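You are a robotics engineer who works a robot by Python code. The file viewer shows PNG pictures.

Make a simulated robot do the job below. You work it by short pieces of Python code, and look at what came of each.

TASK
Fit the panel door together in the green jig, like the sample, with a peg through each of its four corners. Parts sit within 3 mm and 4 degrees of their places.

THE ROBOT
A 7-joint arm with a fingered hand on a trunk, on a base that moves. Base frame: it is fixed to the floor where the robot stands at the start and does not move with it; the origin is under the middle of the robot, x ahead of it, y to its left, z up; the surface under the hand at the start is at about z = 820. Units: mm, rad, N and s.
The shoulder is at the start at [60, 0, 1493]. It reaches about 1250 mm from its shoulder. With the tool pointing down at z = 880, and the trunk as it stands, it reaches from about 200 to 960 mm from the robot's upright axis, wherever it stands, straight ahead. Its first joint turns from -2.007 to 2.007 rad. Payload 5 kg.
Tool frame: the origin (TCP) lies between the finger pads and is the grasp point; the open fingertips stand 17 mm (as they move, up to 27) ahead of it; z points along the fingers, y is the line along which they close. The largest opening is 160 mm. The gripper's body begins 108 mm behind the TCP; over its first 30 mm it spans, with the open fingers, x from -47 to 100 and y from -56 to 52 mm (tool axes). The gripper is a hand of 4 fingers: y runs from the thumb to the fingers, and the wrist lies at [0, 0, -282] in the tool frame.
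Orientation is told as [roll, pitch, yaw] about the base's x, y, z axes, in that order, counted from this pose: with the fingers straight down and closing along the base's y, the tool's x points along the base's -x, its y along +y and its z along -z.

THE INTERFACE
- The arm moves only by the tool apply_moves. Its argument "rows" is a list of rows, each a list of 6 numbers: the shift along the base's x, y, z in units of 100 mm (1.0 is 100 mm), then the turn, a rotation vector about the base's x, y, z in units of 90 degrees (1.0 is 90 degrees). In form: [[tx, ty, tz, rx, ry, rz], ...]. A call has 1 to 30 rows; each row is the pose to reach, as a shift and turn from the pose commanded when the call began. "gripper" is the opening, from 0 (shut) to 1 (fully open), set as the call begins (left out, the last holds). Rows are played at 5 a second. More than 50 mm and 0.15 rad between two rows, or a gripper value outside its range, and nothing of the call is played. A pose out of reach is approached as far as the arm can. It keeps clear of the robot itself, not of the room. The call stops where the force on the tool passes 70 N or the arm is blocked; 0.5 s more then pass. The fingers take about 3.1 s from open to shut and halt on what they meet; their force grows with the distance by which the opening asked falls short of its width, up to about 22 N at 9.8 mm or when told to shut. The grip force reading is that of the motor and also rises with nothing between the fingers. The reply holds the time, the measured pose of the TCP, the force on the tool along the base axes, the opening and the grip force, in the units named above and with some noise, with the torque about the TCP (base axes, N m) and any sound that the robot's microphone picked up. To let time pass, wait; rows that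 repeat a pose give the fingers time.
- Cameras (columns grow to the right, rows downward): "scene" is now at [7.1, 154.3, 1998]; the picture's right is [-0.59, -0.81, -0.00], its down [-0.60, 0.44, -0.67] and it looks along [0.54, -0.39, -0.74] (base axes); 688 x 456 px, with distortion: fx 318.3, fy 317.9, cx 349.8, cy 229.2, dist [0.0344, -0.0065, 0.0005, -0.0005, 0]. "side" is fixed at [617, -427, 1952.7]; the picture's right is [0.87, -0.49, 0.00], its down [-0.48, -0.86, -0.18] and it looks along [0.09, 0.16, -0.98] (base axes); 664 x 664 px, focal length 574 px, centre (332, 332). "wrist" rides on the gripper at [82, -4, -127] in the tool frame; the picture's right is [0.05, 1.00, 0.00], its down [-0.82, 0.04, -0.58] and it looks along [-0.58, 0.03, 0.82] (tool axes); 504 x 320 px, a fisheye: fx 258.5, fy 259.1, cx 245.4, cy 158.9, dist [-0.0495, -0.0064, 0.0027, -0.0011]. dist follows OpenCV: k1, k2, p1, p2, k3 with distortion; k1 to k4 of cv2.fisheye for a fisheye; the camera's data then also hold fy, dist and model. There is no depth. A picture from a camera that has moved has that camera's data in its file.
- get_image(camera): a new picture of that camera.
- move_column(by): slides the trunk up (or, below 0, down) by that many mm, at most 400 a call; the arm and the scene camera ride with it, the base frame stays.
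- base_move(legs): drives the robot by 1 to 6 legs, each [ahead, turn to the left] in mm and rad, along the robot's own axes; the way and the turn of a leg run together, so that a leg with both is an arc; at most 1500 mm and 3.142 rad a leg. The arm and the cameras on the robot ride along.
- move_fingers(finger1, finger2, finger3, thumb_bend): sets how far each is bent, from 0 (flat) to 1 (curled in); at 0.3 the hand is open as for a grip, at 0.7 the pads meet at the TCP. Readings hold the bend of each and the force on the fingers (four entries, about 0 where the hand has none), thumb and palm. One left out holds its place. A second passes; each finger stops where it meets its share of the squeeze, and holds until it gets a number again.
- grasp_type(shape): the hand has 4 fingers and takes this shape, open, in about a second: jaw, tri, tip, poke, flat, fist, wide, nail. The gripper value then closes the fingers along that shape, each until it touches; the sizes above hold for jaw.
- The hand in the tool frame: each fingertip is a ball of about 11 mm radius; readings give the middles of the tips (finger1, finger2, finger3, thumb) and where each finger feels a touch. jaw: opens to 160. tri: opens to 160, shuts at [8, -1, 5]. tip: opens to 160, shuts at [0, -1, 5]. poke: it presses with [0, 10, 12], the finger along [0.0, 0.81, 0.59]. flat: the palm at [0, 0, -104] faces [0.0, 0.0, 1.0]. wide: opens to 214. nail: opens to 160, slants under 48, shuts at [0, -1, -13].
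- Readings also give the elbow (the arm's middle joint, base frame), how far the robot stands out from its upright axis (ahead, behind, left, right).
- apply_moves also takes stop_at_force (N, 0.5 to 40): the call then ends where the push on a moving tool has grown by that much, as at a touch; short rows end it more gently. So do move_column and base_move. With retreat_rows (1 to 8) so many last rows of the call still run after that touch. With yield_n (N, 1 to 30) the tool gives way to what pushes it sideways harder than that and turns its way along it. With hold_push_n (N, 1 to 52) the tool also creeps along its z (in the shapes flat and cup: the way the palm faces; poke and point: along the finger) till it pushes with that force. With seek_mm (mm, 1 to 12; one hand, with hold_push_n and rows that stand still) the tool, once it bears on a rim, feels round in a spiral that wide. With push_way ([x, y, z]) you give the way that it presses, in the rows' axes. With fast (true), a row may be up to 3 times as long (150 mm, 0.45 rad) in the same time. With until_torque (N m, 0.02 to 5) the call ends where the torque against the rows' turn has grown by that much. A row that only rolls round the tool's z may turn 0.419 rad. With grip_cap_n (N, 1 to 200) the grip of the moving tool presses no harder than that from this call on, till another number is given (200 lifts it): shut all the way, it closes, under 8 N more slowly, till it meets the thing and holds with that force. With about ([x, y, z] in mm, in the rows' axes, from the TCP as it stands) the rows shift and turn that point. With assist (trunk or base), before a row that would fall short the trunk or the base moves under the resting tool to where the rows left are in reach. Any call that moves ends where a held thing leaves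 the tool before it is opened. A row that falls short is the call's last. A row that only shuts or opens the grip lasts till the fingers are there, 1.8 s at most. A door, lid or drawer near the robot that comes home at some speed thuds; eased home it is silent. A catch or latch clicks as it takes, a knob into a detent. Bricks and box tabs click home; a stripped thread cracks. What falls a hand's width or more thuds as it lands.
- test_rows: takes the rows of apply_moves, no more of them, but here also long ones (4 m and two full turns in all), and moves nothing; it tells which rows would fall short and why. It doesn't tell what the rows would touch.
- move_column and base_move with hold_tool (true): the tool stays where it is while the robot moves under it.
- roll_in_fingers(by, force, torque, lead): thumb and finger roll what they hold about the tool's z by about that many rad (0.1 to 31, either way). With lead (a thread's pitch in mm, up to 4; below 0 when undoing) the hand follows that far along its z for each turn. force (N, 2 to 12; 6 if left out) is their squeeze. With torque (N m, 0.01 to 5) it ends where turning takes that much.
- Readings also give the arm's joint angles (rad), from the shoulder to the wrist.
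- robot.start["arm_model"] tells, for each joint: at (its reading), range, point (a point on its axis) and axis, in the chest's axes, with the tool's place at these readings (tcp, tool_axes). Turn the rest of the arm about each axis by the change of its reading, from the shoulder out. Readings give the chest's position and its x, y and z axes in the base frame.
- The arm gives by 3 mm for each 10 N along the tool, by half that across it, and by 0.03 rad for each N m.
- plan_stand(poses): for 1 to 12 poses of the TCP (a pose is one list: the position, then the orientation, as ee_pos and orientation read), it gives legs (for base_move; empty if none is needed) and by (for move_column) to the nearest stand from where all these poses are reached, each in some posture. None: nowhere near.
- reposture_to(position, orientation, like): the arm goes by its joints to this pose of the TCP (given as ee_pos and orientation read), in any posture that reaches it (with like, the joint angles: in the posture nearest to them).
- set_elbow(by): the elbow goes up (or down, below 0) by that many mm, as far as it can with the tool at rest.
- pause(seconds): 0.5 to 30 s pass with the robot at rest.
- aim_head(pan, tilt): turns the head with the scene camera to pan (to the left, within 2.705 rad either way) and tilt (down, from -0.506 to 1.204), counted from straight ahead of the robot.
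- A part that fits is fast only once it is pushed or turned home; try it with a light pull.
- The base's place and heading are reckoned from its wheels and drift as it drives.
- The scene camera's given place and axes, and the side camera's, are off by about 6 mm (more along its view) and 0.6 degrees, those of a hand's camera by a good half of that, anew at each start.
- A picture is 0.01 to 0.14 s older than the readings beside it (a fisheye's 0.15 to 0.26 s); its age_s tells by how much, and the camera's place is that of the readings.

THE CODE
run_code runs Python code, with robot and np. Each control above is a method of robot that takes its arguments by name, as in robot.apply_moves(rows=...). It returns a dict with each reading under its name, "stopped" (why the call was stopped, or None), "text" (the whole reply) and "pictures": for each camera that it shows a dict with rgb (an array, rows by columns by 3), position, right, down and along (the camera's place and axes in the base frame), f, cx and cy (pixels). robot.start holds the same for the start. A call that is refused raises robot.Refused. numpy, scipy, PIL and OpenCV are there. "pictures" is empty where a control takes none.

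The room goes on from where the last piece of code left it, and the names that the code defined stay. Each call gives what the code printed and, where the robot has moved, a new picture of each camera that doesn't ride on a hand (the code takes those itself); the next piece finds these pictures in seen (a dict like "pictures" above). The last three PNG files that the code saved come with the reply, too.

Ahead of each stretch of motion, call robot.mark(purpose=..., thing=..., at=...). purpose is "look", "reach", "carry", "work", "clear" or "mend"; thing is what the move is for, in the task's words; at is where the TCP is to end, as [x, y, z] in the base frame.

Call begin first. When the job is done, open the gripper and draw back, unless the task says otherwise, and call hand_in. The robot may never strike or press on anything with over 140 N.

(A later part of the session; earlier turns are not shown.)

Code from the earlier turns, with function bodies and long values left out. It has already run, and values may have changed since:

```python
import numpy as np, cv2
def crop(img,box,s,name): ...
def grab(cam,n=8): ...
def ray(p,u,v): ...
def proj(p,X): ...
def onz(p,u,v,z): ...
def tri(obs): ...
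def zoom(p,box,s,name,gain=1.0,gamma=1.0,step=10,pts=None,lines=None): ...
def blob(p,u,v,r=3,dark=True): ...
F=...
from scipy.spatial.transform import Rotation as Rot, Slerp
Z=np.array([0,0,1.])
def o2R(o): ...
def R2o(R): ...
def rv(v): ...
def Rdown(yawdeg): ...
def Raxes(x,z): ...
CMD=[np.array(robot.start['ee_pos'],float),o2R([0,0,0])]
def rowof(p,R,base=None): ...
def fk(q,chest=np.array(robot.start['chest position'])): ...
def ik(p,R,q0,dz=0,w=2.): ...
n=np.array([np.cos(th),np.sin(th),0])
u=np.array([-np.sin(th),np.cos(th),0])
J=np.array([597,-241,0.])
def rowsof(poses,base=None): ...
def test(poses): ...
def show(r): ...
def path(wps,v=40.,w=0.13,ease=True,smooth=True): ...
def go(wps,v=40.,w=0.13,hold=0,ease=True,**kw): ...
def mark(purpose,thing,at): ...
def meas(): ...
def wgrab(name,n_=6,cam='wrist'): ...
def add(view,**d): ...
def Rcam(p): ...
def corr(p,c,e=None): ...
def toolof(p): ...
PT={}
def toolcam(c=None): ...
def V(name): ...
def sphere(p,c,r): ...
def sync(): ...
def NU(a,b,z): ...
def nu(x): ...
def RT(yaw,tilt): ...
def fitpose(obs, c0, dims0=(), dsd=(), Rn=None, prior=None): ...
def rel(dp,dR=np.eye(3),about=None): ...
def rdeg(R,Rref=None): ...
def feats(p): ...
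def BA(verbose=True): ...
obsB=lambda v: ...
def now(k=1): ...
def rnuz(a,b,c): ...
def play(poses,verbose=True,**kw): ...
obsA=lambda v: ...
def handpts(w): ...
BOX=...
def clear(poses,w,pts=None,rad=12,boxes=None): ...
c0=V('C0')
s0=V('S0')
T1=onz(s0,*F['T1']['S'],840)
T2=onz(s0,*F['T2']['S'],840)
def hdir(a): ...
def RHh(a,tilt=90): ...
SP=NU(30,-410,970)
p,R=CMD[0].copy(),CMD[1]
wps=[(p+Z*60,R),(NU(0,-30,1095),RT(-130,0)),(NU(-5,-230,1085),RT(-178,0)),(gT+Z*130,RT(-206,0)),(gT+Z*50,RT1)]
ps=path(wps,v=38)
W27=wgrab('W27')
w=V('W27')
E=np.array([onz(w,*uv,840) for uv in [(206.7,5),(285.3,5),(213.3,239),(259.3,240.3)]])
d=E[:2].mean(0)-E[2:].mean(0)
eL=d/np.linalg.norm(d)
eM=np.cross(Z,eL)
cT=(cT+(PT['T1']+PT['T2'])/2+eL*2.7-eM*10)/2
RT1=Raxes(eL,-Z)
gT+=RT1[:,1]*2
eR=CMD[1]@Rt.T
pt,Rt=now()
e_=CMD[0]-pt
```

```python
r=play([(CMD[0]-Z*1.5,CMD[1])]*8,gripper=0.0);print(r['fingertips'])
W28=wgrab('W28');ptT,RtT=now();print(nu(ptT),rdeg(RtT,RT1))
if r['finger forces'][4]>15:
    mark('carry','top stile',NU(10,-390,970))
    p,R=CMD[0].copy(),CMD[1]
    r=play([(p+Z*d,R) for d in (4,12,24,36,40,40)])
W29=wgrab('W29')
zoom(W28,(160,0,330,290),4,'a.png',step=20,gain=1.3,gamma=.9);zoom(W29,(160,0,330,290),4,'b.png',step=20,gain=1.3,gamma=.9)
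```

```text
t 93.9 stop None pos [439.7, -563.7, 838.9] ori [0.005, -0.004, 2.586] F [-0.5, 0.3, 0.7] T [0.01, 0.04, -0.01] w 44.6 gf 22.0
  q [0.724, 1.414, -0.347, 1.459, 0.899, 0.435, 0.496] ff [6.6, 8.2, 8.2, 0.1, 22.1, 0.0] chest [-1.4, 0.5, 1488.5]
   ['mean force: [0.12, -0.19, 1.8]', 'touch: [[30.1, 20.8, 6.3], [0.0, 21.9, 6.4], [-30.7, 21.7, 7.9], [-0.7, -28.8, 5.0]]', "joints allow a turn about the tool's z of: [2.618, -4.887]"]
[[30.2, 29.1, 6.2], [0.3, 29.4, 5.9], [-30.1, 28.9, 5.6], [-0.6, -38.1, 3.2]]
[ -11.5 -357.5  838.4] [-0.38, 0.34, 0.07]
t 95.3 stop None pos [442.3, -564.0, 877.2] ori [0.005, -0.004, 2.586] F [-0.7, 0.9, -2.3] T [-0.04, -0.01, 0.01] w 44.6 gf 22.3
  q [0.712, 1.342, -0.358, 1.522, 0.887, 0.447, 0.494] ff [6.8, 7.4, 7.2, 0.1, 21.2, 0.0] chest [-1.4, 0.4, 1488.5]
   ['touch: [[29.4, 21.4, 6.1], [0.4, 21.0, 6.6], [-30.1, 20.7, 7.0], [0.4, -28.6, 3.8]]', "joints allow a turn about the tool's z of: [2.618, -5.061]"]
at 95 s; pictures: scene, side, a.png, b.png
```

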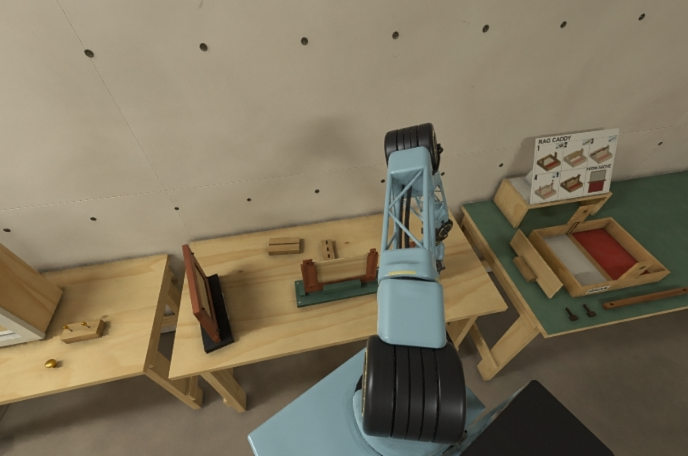

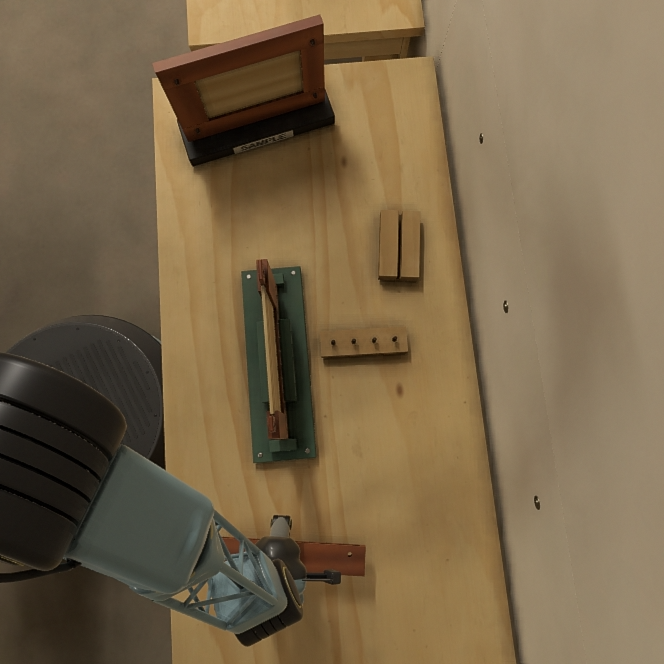

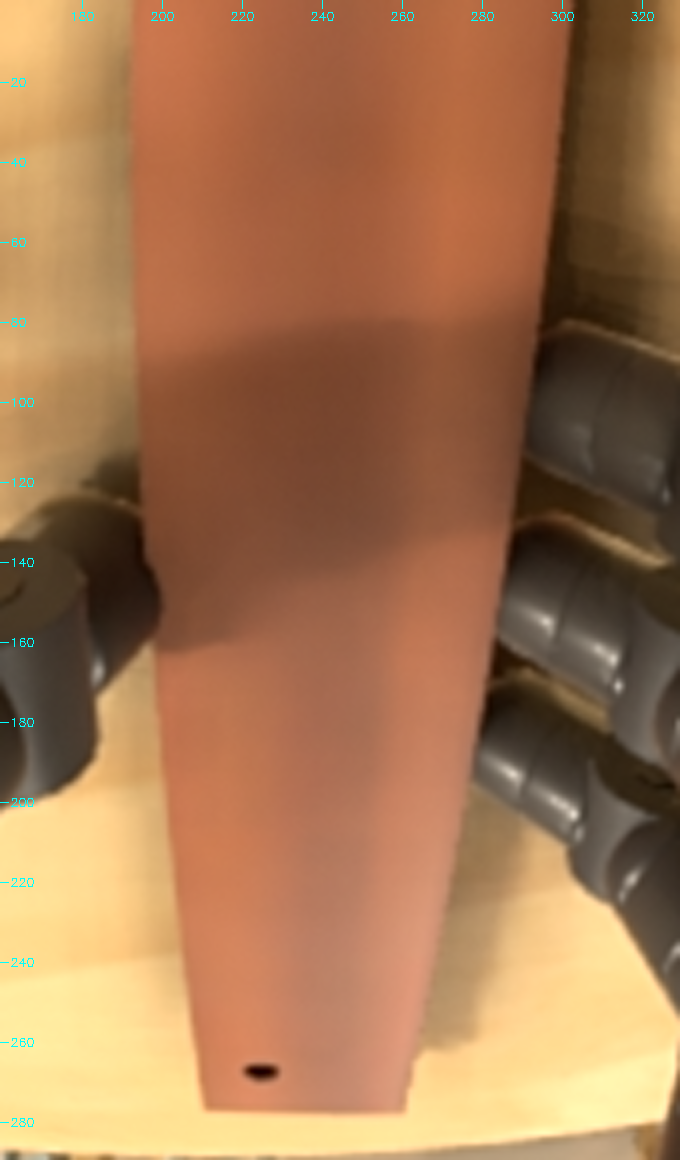

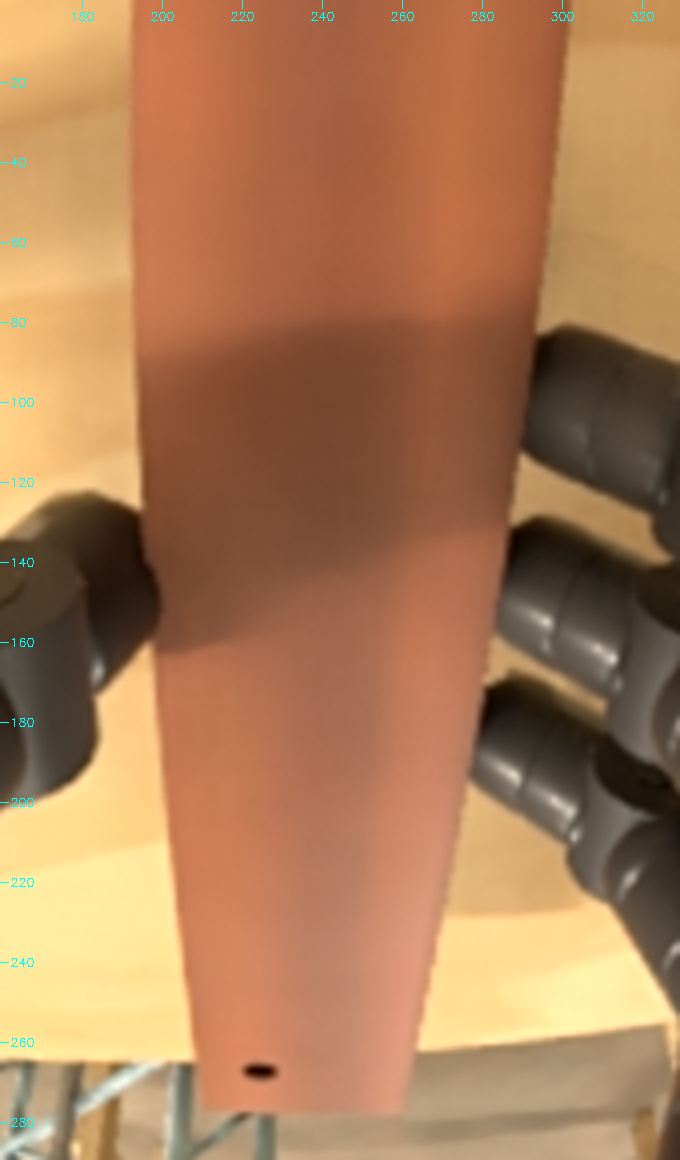

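```python
w=V('W28');E=np.array([onz(w,*uv,840) for uv in [(192.5,5),(302.3,5),(210.3,277),(260.6,277.5)]]);print(np.array([nu(e) for e in E]))
d=E[:2].mean(0)-E[2:].mean(0);ax=d/np.linalg.norm(d);c=E[2:].mean(0)+ax*150-Z*10
RinT=RtT.T@Raxes(ax,-Z);cinT=RtT.T@(c-ptT);print(cinT,np.degrees(Rot.from_matrix(RinT).as_rotvec()).round(2))
h1=-47
SP=NU(12,-392,970)
R1=RHh(h1)@RinT.T;p1=SP-R1@cinT
p=CMD[0].copy()
wps=[(p+Z*45,RHh(-10,6)),(NU(-2,-370,985),RHh(-25,42)),(p1+Z*22,RHh(-42,78)),(p1+Z*9,R1)]
ps=path(wps,v=25,w=.11);ps+=[ps[-1]]*2
stpts=np.array([[x,y,z] for x in (-152,0,152) for y in (-28,22) for z in (-2,18)])
clear(ps,0,stpts,0);clear(ps,50);test(ps[::2])
r=play(ps);print(r['elbow'])
W30=wgrab('W30');zoom(W30,(0,0,504,320),3,'a.png',step=20,gain=1.1,gamma=1)
S10=wgrab('S10',10,'side');zoom(S10,(240,520,360,630),9,'b.png',gain=1.5,gamma=.85)
pt,Rt=now();print(nu(pt+Rt@cinT),rdeg(Rt@RinT,RHh(h1)))
```

```text
[[  71.3 -340.9  840. ]
 [  66.8 -390.6  840. ]
 [-155.2 -309.2  840. ]
 [-160.6 -358.4  840. ]]
[ 1.8 -3.1  8.4] [0.4 0.3 0.2]
{'railA': (167.8, 9), 'railB': (400.9, 8), 'stile': (167.1, 9), 'plate': (118.0, 8), 'table': (5.1, 17), 'panel': (204.9, 9)}
{'railA': (98.2, 19), 'railB': (324.9, 19), 'stile': (110.8, 17), 'plate': (101.9, 19), 'table': (51.3, 0), 'panel': (133.1, 19)}
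every row is in reach
t 99.8 stop None pos [440.3, -597.8, 977.1] ori [0.212, 1.569, 2.107] F [-0.9, -0.4, -1.4] T [0.01, 0.01, -0.01] w 44.6 gf 21.8
  q [1.613, 1.857, 0.653, 1.772, -0.466, -1.742, 0.777] ff [6.6, 7.1, 7.0, 0.0, 20.8, 0.1] chest [-1.1, 0.3, 1488.5]
   ['mean force: [-0.04, 0.05, -0.7]', 'touch: [[29.9, 20.5, 5.5], [0.4, 21.1, 6.4], [-30.7, 21.4, 6.4], [0.5, -28.7, 3.7]]', "joints allow a turn about the tool's z of: [0.175, -5.236]"]
[66.2, -470.8, 1314.6]
[  11.7 -392.6  977.4] [-0.13, -0.02, -0.08]
at 100 s; pictures: scene, side, a.png, b.png
```

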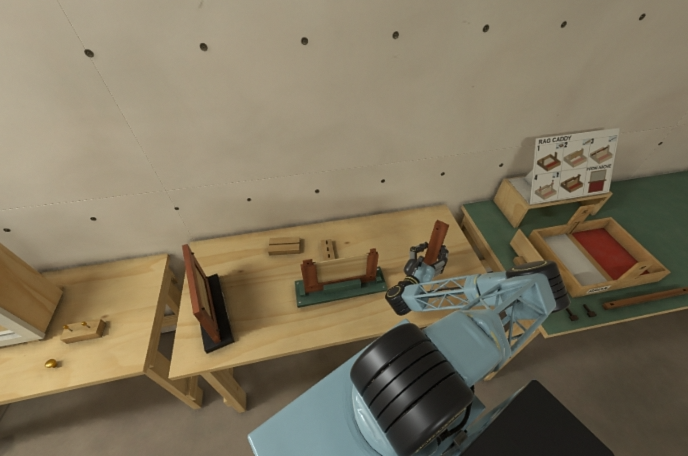

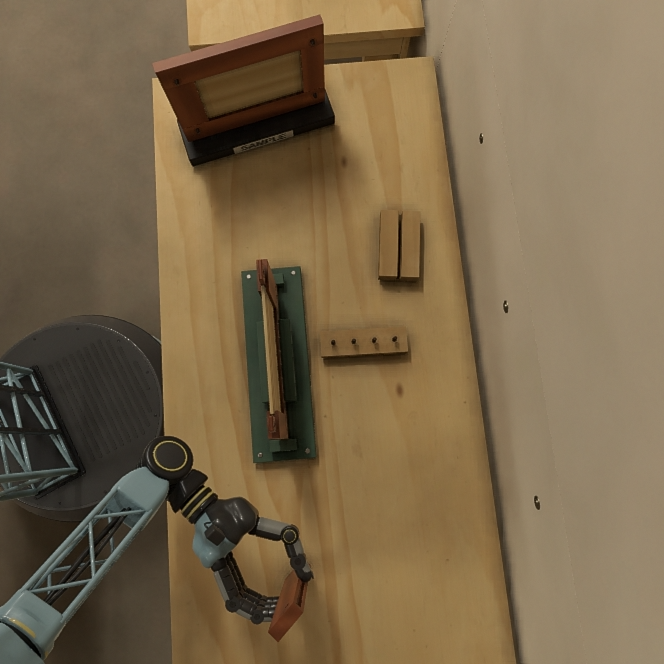

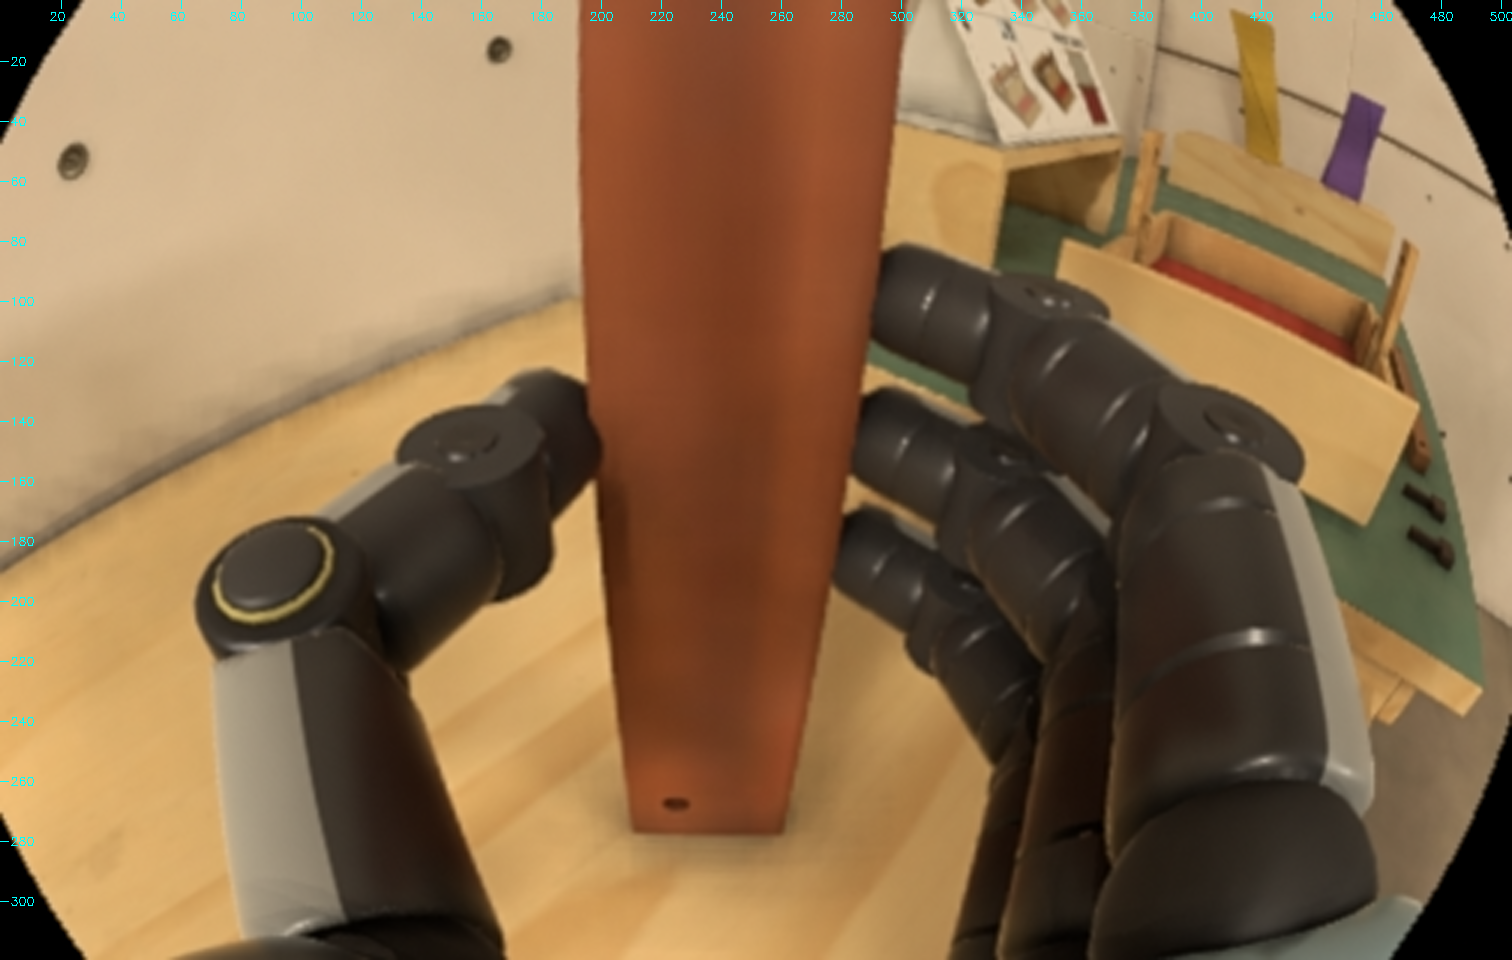

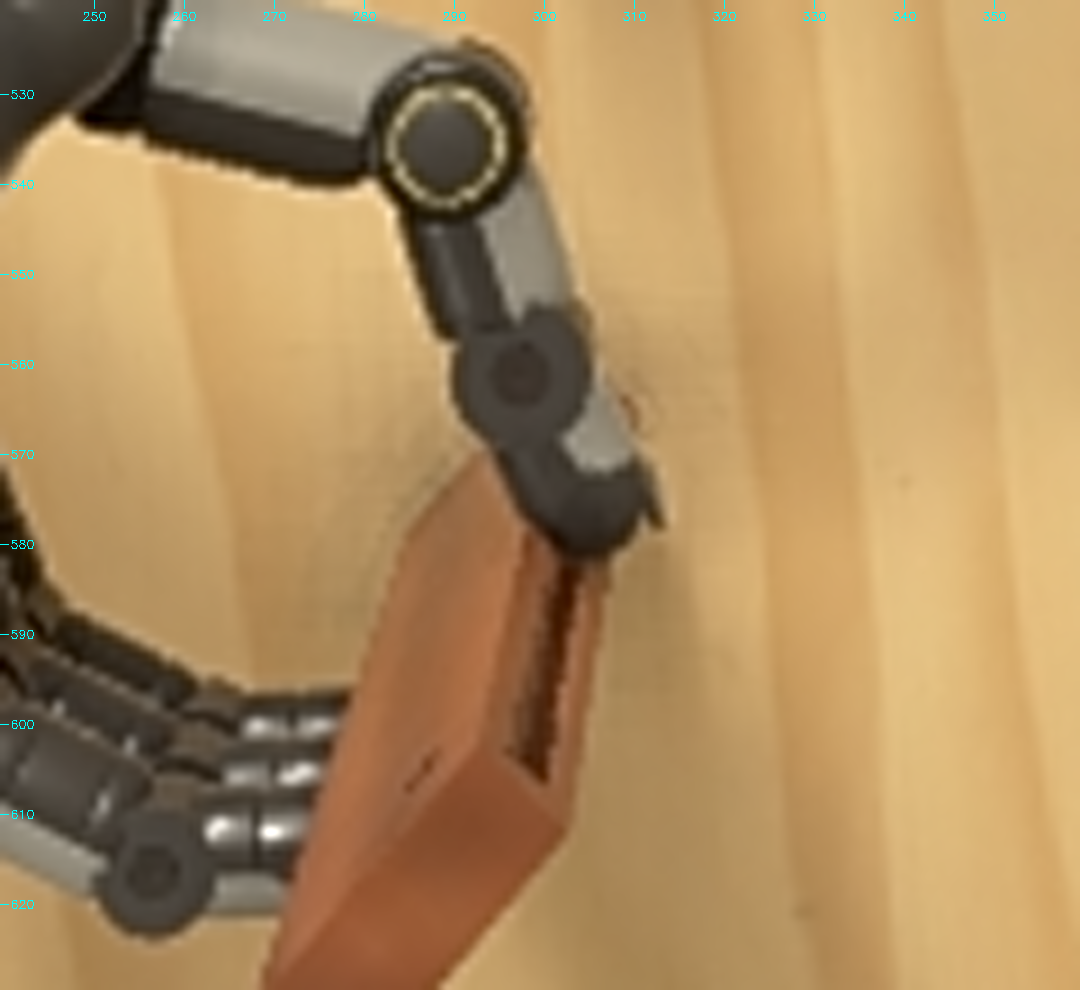

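```python
p,R=CMD[0].copy(),CMD[1]
r=play([(p-Z*d,R) for d in (2,4,5.5,7,8.5,10,11.5,13)],stop_at_force=2.5)
pt,Rt=now();print(nu(pt+Rt@cinT),rdeg(Rt@RinT,RHh(h1)))
W31=wgrab('W31');zoom(W31,(160,0,330,290),4,'a.png',step=20,gain=1.3,gamma=.9)
cS=pt+Rt@cinT;h2=h1+90
test([(pt-hdir(h1)*45,Rt),(cS-hdir(h1+20)*95,RHh(h1+22)),(cS-hdir(h1+50)*100,RHh(h1+52)),(cS-hdir(h1+78)*85,RHh(h1+82)),(cS-hdir(h2)*60,RHh(h2)),(cS-hdir(h2)*10,RHh(h2))])
```

```text
t 101.3 stop stopped in row 5: the force on the tool changed by as much as was asked; the commanded pose now lies on the row's line, as far along as the tool got pos [442.5, -598.4, 972.5] ori [0.16, 1.566, 2.053] F [0.0, 0.0, 1.4] T [0.03, -0.01, 0.02] w 44.6 gf 22.0
  q [1.609, 1.864, 0.649, 1.759, -0.466, -1.738, 0.782] ff [6.8, 7.3, 7.2, 0.0, 20.9, 0.1] chest [-1.5, 0.5, 1488.5]
   ['touch: [[29.8, 21.3, 6.0], [-0.8, 20.3, 6.6], [-30.1, 21.1, 5.9], [0.1, -29.3, 3.6]]', "joints allow a turn about the tool's z of: [0.175, -5.236]", "stopped in row 5: the force on the tool changed by as much as was asked; the commanded pose now lies on the row's line, as far along as the tool got"]
[  11.7 -392.1  972.8] [-0.07, -0.18, -0.04]
every row is in reach
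at 101 s; pictures: scene, side, a.png
```

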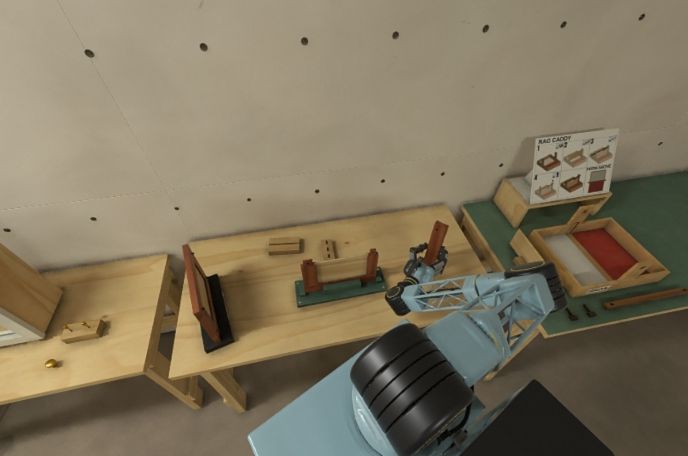

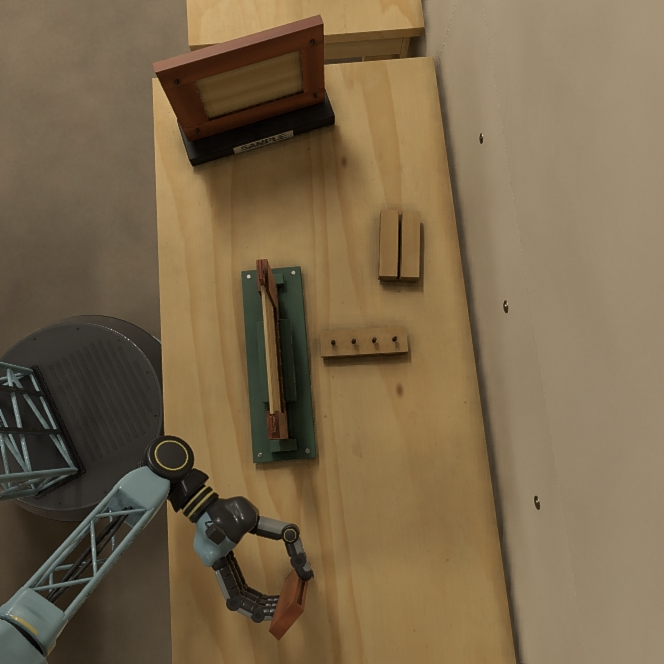

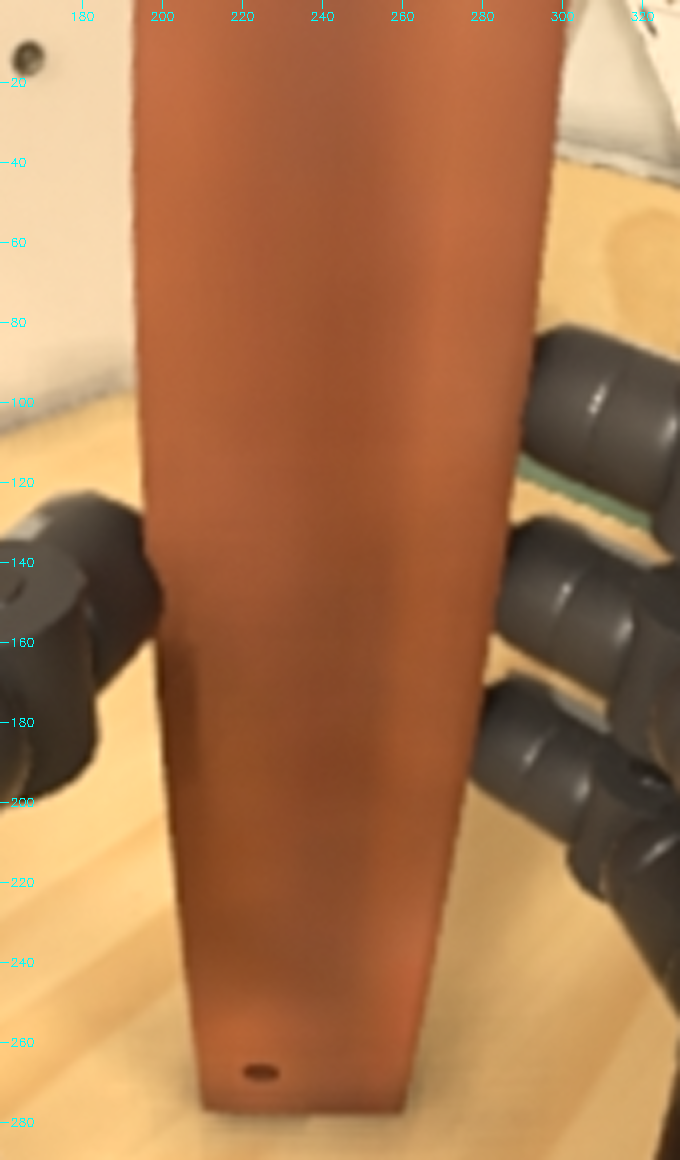

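```python
CMD[0],CMD[1]=now()
mark('clear','top stile',CMD[0]-hdir(h1)*45)
r=play([(CMD[0],CMD[1])]*5,gripper=0.48)
W32=wgrab('W32');zoom(W32,(130,0,360,290),4,'a.png',step=20,gain=1.3,gamma=.9)
S11=wgrab('S11',10,'side');zoom(S11,(240,540,330,650),10,'b.png',gain=1.5,gamma=.85)
```

```text
t 103.6 stop None pos [442.6, -598.5, 972.3] ori [0.104, 1.567, 2.001] F [-0.8, -0.8, 0.1] T [0.03, 0.0, 0.0] w 76.5 gf 0.0
  q [1.607, 1.864, 0.649, 1.759, -0.466, -1.738, 0.782] ff [0.0, 0.0, 0.0, 0.1, 0.0, 0.0] chest [-1.5, 0.4, 1488.5]
   ['mean force: [-0.18, 0.0, 0.23]', "joints allow a turn about the tool's z of: [0.175, -5.236]"]
at 104 s; pictures: scene, side, a.png, b.png
```

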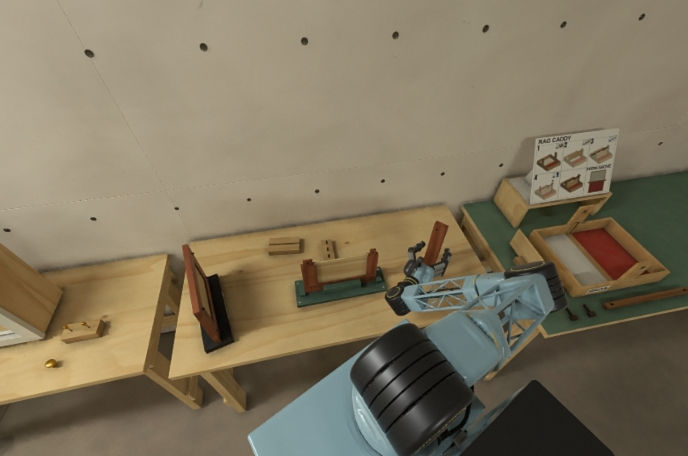

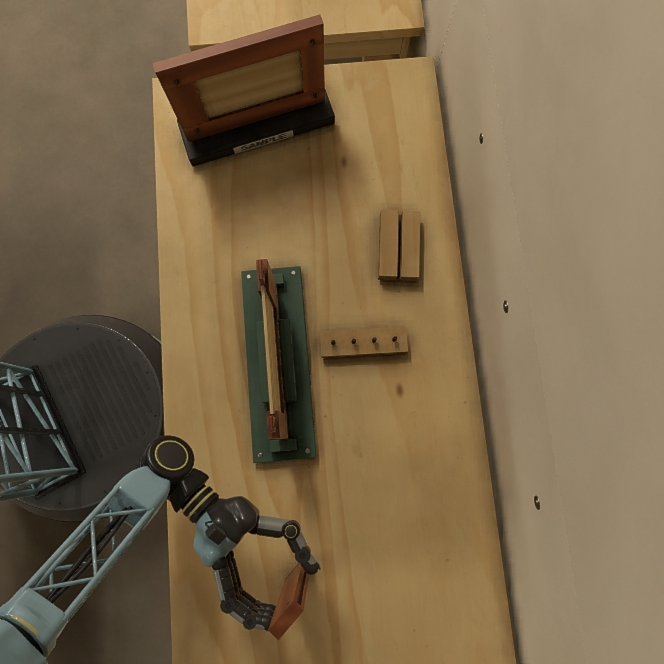

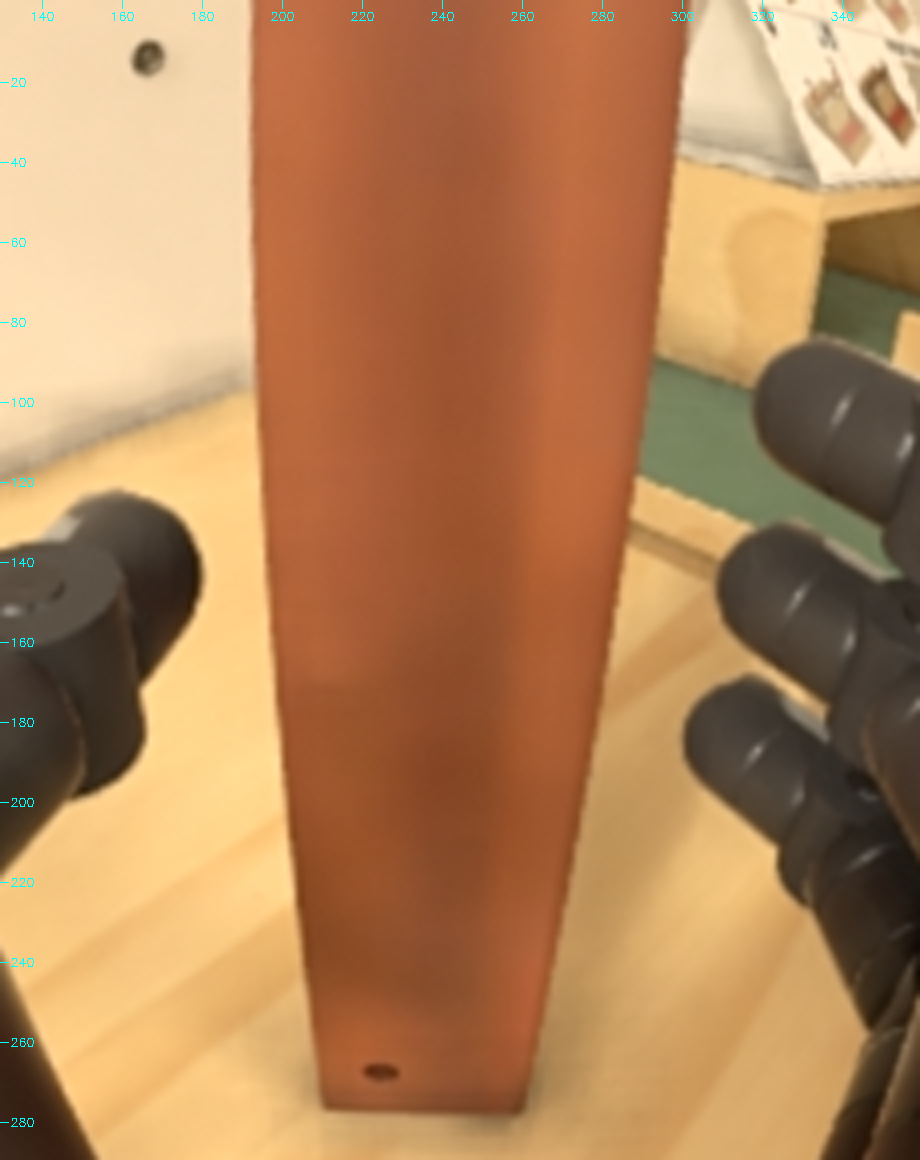

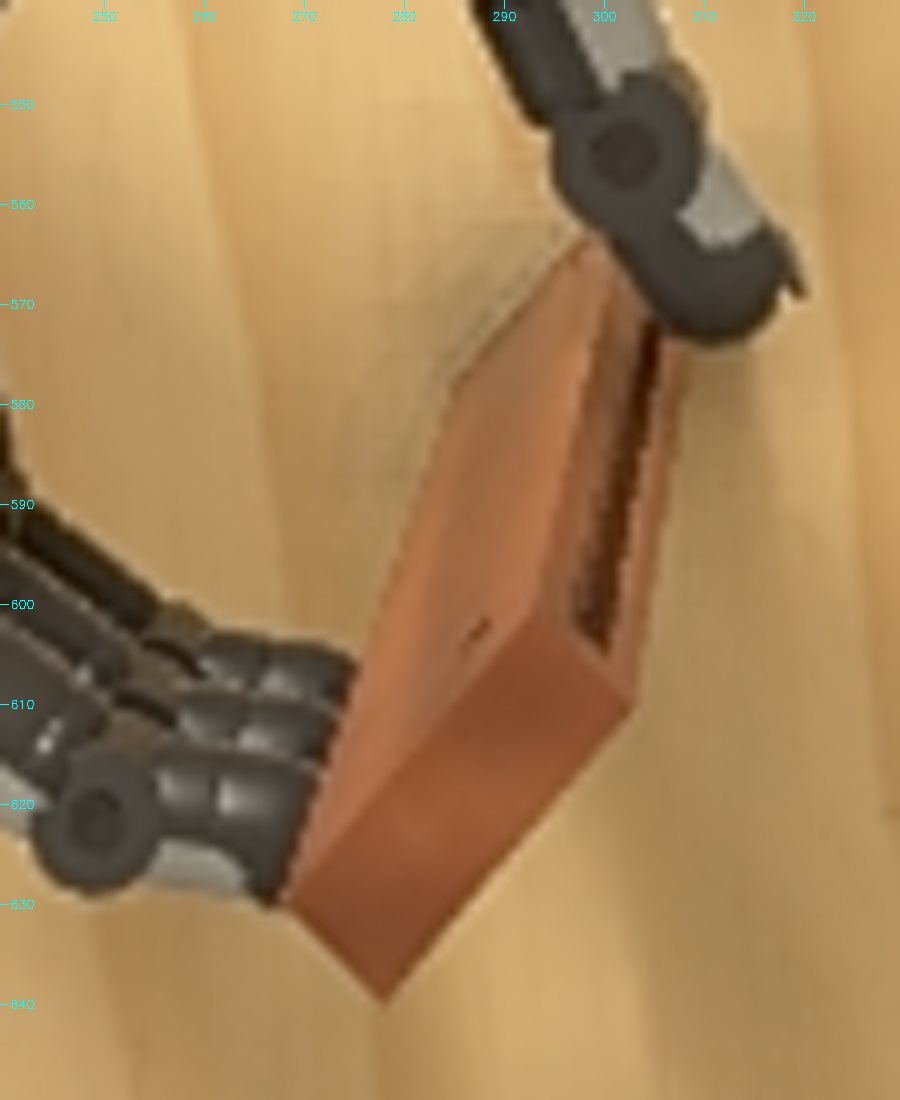

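```python
pt,Rt=now();cS=NU(11.7,-392.1,970);h2=40
def clearS(poses,w):
    B=np.stack([hdir(43),hdir(-47),Z],1);m=[]
    for p,R in poses:
        Q=(handpts(w)@R.T+p-cS)@B;m.append(round(float(np.linalg.norm(np.maximum(0,np.abs(Q)-[25,10,150]),axis=1).min()-12)))
    print(m)
wps=[(pt-hdir(h1)*45,Rt),(cS-hdir(h1+18)*82,RHh(h1+20)),(cS-hdir(h1+46)*88,RHh(h1+46)),(cS-hdir(h1+72)*82,RHh(h1+72)),(cS-hdir(h2+3)*62,RHh(h2))]
ps=path(wps,v=22,w=.11);clearS(ps,76)
mark('reach','top stile',cS-hdir(h2)*5)
r=play(ps+[ps[-1]]*2);print(r['elbow'])
W33=wgrab('W33');zoom(W33,(0,0,504,320),3,'a.png',step=20,gain=1.1,gamma=1)
```

```text
[10, 21, 34, 43, 48, 50, 51, 52, 54, 56, 56, 54, 53, 50, 45, 41, 38]
t 107.5 stop None pos [389.1, -624.4, 971.5] ori [-1.725, 1.566, 1.692] F [0.0, 0.2, 0.8] T [-0.02, -0.03, -0.03] w 76.5 gf 0.0
  q [1.471, 1.7, -0.03, 1.054, -1.723, -1.663, 1.955] ff [0.0, 0.1, 0.1, 0.1, 0.1, 0.1] chest [-1.6, 0.3, 1488.2]
   ['mean force: [-0.14, -0.21, -0.1]', "joints allow a turn about the tool's z of: [1.047, -5.061]"]
[107.6, -488.5, 1379.6]
at 108 s; pictures: scene, side, a.png
```

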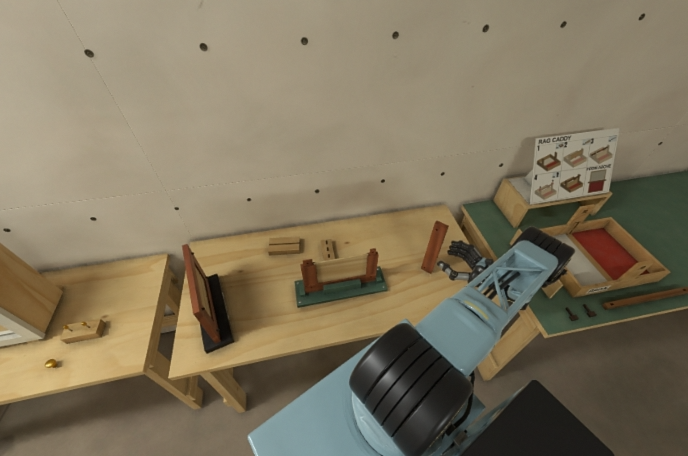

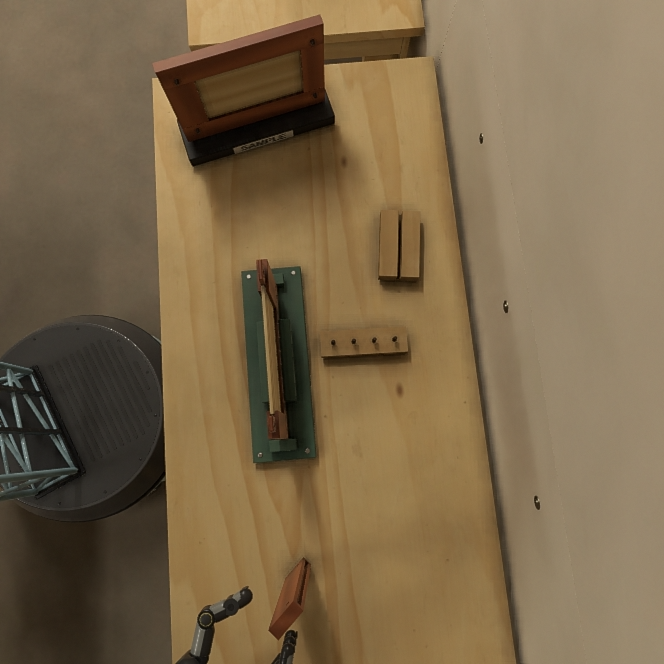

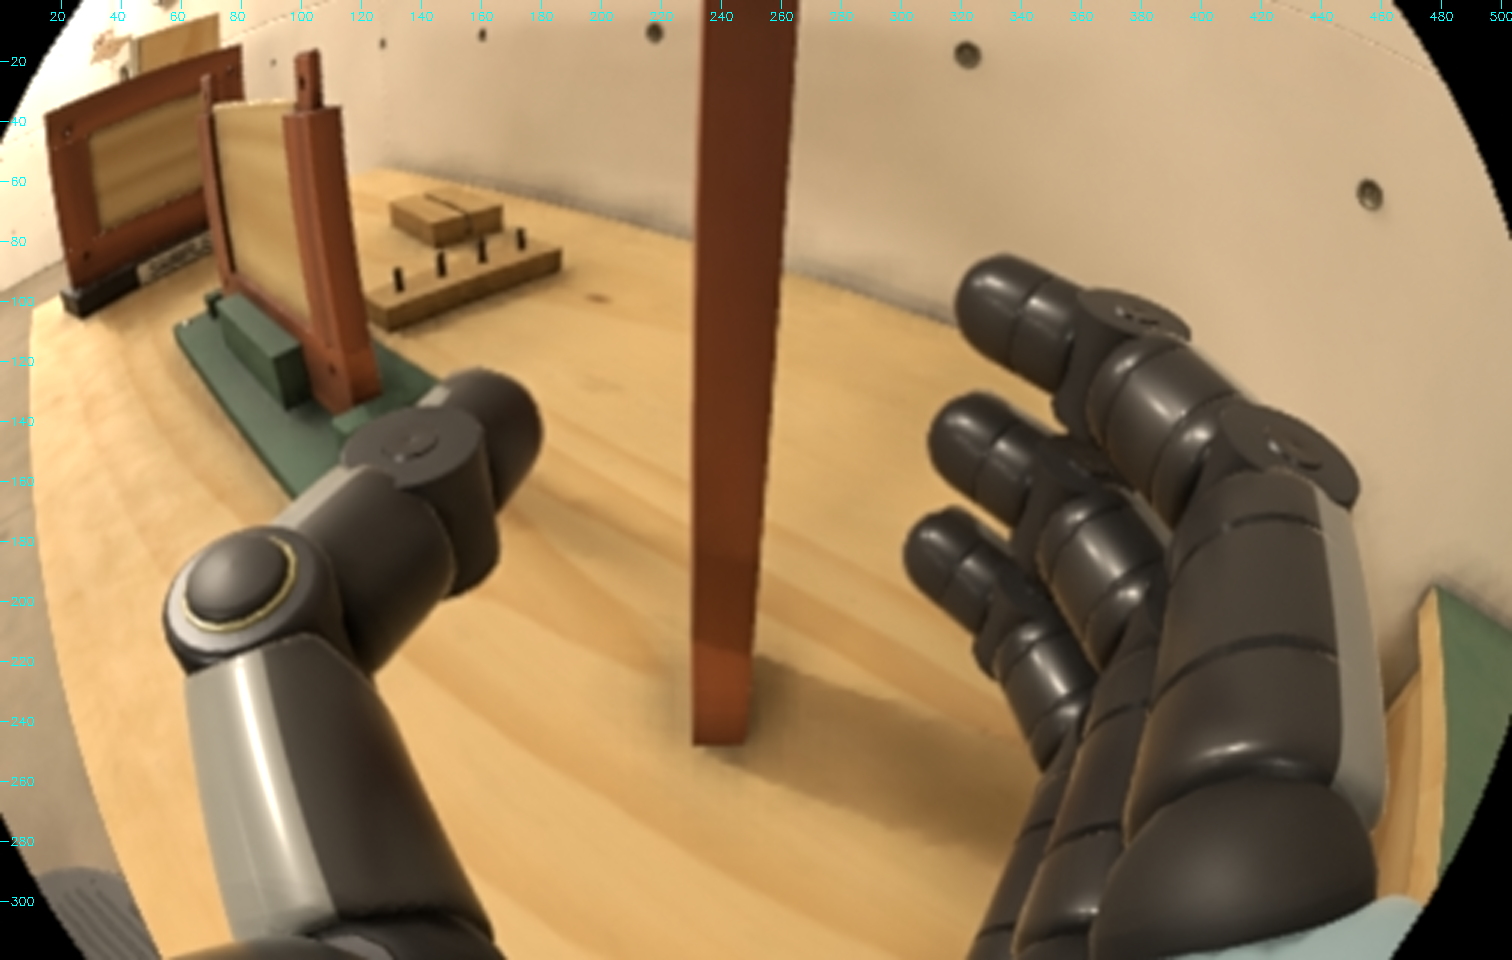

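```python
S12=wgrab('S12',16,'side')
w=V('W33');b=[onz(w,*uv,820) for uv in [(230.7,248),(248.3,248)]];print([nu(x) for x in b],np.linalg.norm(b[0]-b[1]),'expected',nu(cS-hdir(43)*25))
def onplane(p,uu,vv,p0,nr):
    o,d=ray(p,uu,vv);return o+d*((p0-o)@nr)/(d@nr)
t=[onplane(w,*uv,cS-hdir(43)*25,hdir(43)) for uv in [(233.7,5),(266,5),(231.3,130),(257,130)]];print([nu(x) for x in t],np.linalg.norm(t[0]-t[1]))
print('lateral off',[round((x-cS)@hdir(-47),1) for x in b+t])
s=V('S12');tp=np.array([onz(s,*uv,1120) for uv in [(293,600.6),(303,610.3),(278,640),(268,629.8)]]);print([nu(x) for x in tp],nu(tp.mean(0)),np.degrees(np.arctan2(*(nu(tp[0]+tp[1]-J*[1,1,0])-nu(tp[2]+tp[3]-J*[1,1,0]))[[1,0]])))
zoom(S12,(245,250,295,310),16,'a.png',gain=1.7,gamma=.85,step=5)
zoom(S12,(250,395,300,450),16,'b.png',gain=1.7,gamma=.85,step=5)
zoom(W33,(50,5,200,145),8,'c.png',gain=1.4,gamma=.85)
```

```text
[array([ -11.9, -403.1,  820. ]), array([   0.8, -417.3,  820. ])] 19.035296752885667 expected [  -6.6 -409.1  970. ]
[array([ -12.4, -402.9, 1050.5]), array([   0.8, -417.1, 1051.4]), array([ -12.1, -403.3,  963.1]), array([   0.5, -416.7,  963.3])] 19.429343582261044
lateral off [np.float64(-8.1), np.float64(11.0), np.float64(-8.6), np.float64(10.9), np.float64(-8.1), np.float64(10.3)]
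[array([  24.7, -369.2, 1120. ]), array([  37.3, -382.6, 1120. ]), array([   1.1, -416.9, 1120. ]), array([ -11.5, -403.1, 1120. ])] [  12.9 -392.9 1120. ] 43.23443576622116
at 108 s; pictures: a.png, b.png, c.png
```

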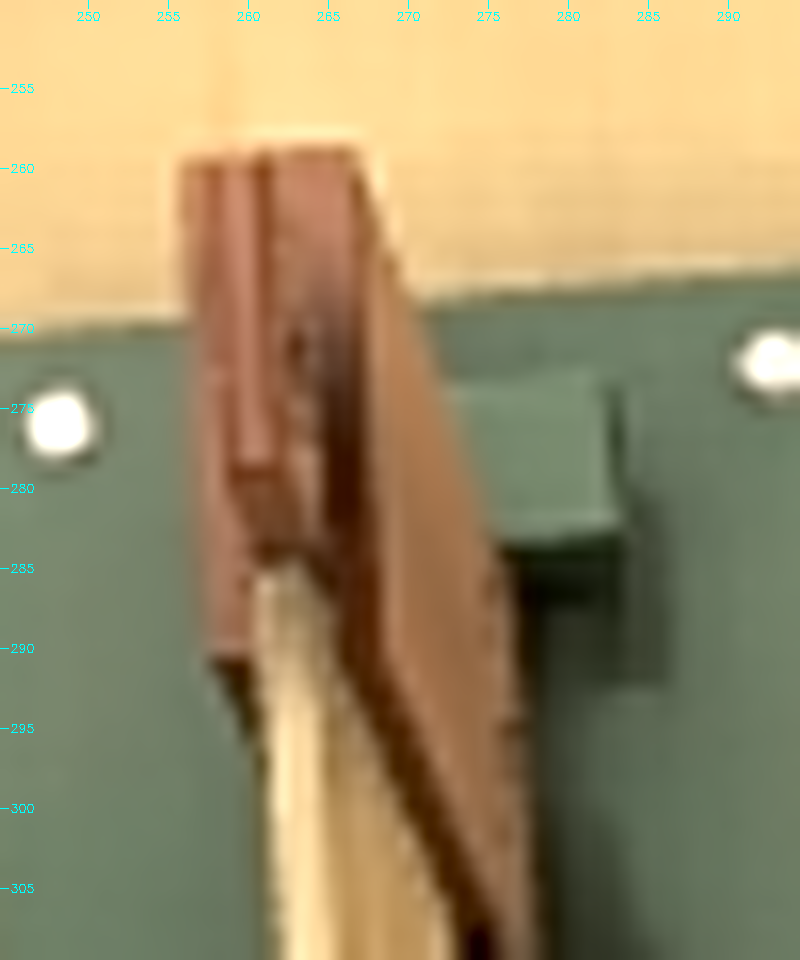

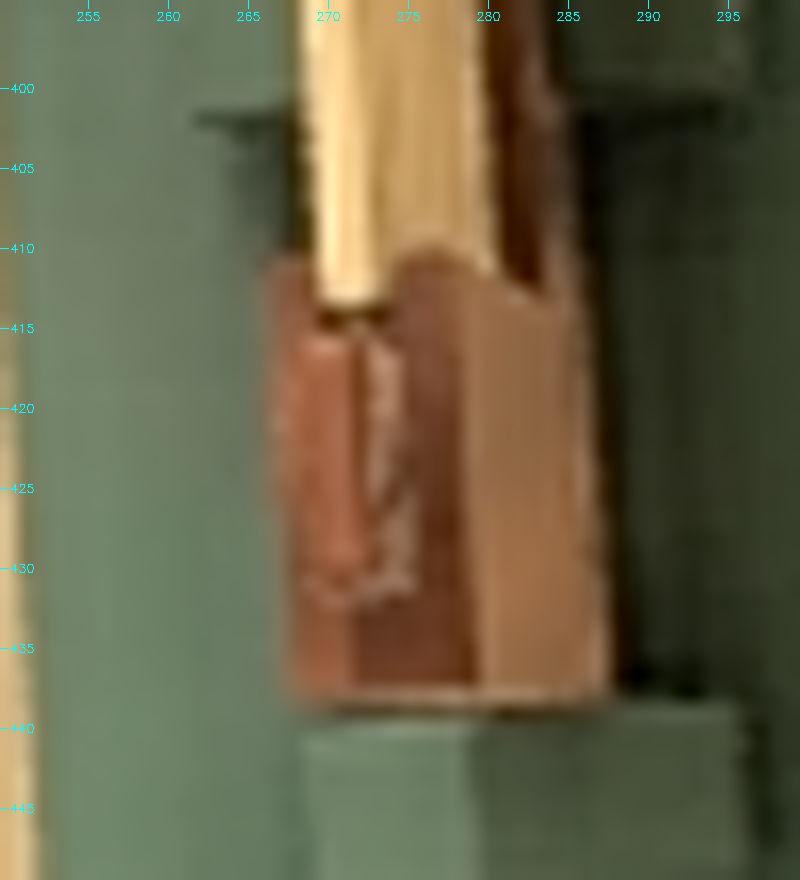

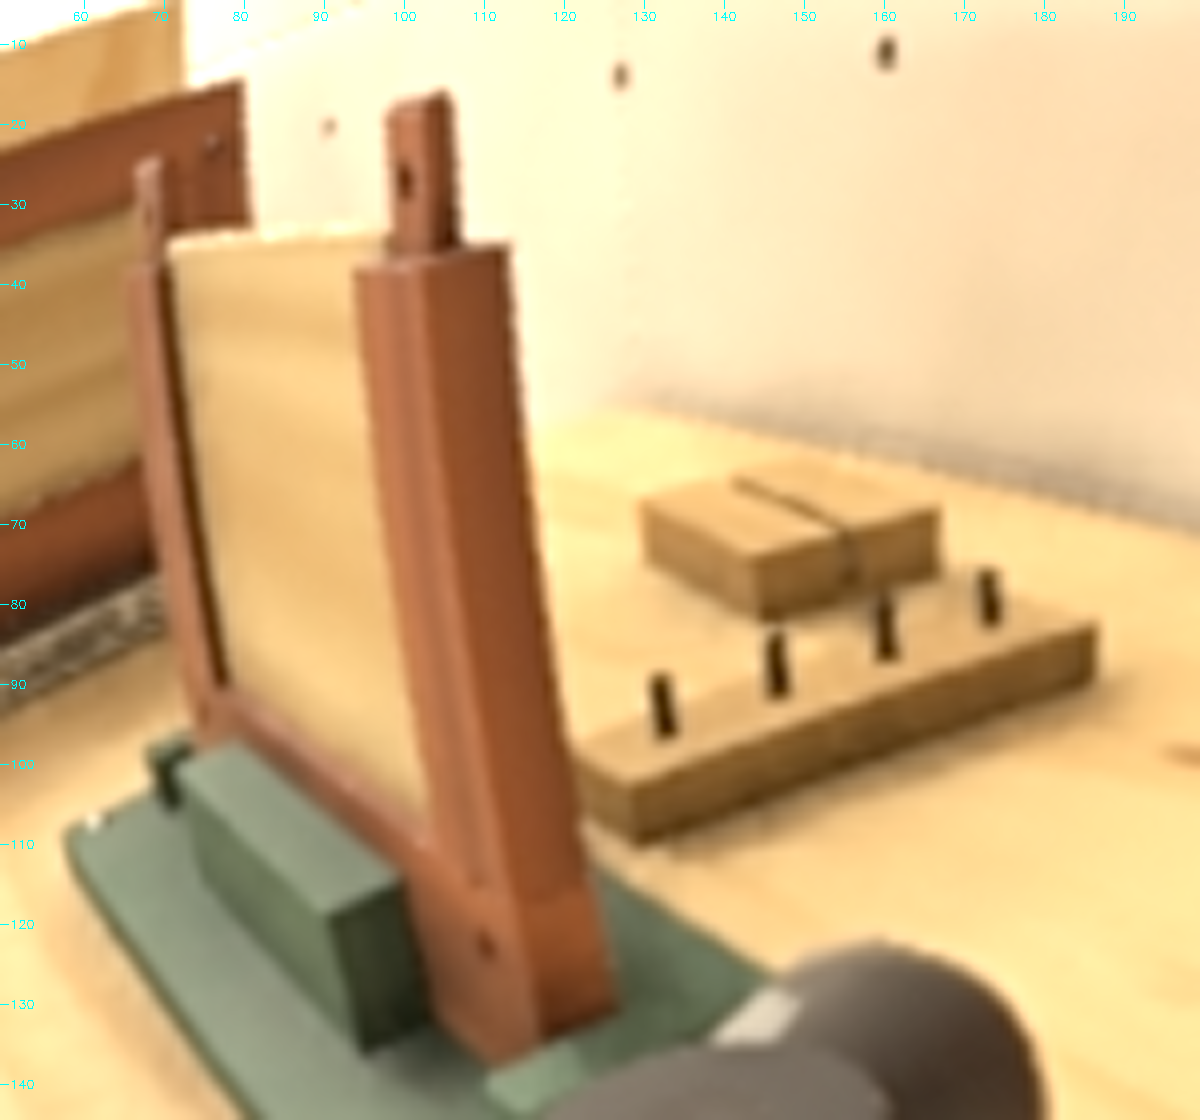

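```python
cS=cS+hdir(-47)*1.3
R2=RHh(h2);g2=cS-hdir(h2)*5+R2[:,1]*1.5
pt,Rt=now();e_=CMD[0]-pt;eR=CMD[1]@Rt.T;print(e_)
r=go([(g2+e_,eR@R2)],v=16,hold=1,gripper=0.26)
pt,Rt=now();print(Rt.T@(cS-pt),rdeg(Rt,R2),r['fingertips'])
W34=wgrab('W34')
if abs((Rt.T@(cS-pt))[1]+1.5)<2.5:
    r=play([(CMD[0],CMD[1])]*8,gripper=0.0);print(r['fingertips'])
W35=wgrab('W35');S13=wgrab('S13',8,'side')
zoom(W34,(160,0,330,320),4,'a.png',step=20,gain=1.3,gamma=.9);zoom(W35,(160,0,330,320),4,'b.png',step=20,gain=1.3,gamma=.9)
zoom(S13,(240,540,330,650),10,'c.png',gain=1.5,gamma=.85)
```

```text
[ 1.7  0.2 -1.5]
t 109.1 stop None pos [444.4, -610.4, 968.9] ori [0.396, 1.566, -2.462] F [-0.3, 0.5, 0.8] T [0.0, 0.0, 0.04] w 41.1 gf 0.1
  q [1.414, 1.698, 0.012, 1.07, -1.698, -1.602, 1.941] ff [0.0, 0.0, 0.1, 0.0, 0.1, 0.1] chest [-0.4, -1.2, 1490.0]
   ["joints allow a turn about the tool's z of: [1.047, -5.061]"]
[ 1.4 -1.5  3. ] [-0.16, 0.08, 0.25] [[30.6, 32.1, 6.6], [0.1, 32.3, 6.1], [-30.1, 30.8, 6.4], [0.5, -34.6, 4.3]]
t 111.9 stop None pos [444.4, -610.4, 968.9] ori [0.398, 1.567, -2.46] F [0.2, 0.3, -0.1] T [0.0, -0.02, 0.01] w 15.0 gf 22.5
  q [1.414, 1.7, 0.014, 1.07, -1.698, -1.604, 1.941] ff [6.4, 7.5, 6.4, 0.1, 20.2, 0.0] chest [-0.3, -1.2, 1490.0]
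   ['mean force: [0.08, 0.02, 0.08]', 'touch: [[30.2, 8.4, 4.8], [-0.3, 7.9, 5.8], [-29.8, 7.7, 4.6], [0.0, -11.2, 5.4]]', "joints allow a turn about the tool's z of: [1.047, -5.061]"]
[[30.0, 15.5, 6.0], [0.2, 15.9, 6.2], [-30.3, 17.3, 6.0], [0.4, -21.3, 4.1]]
at 112 s; pictures: scene, side, a.png, b.png, c.png
```

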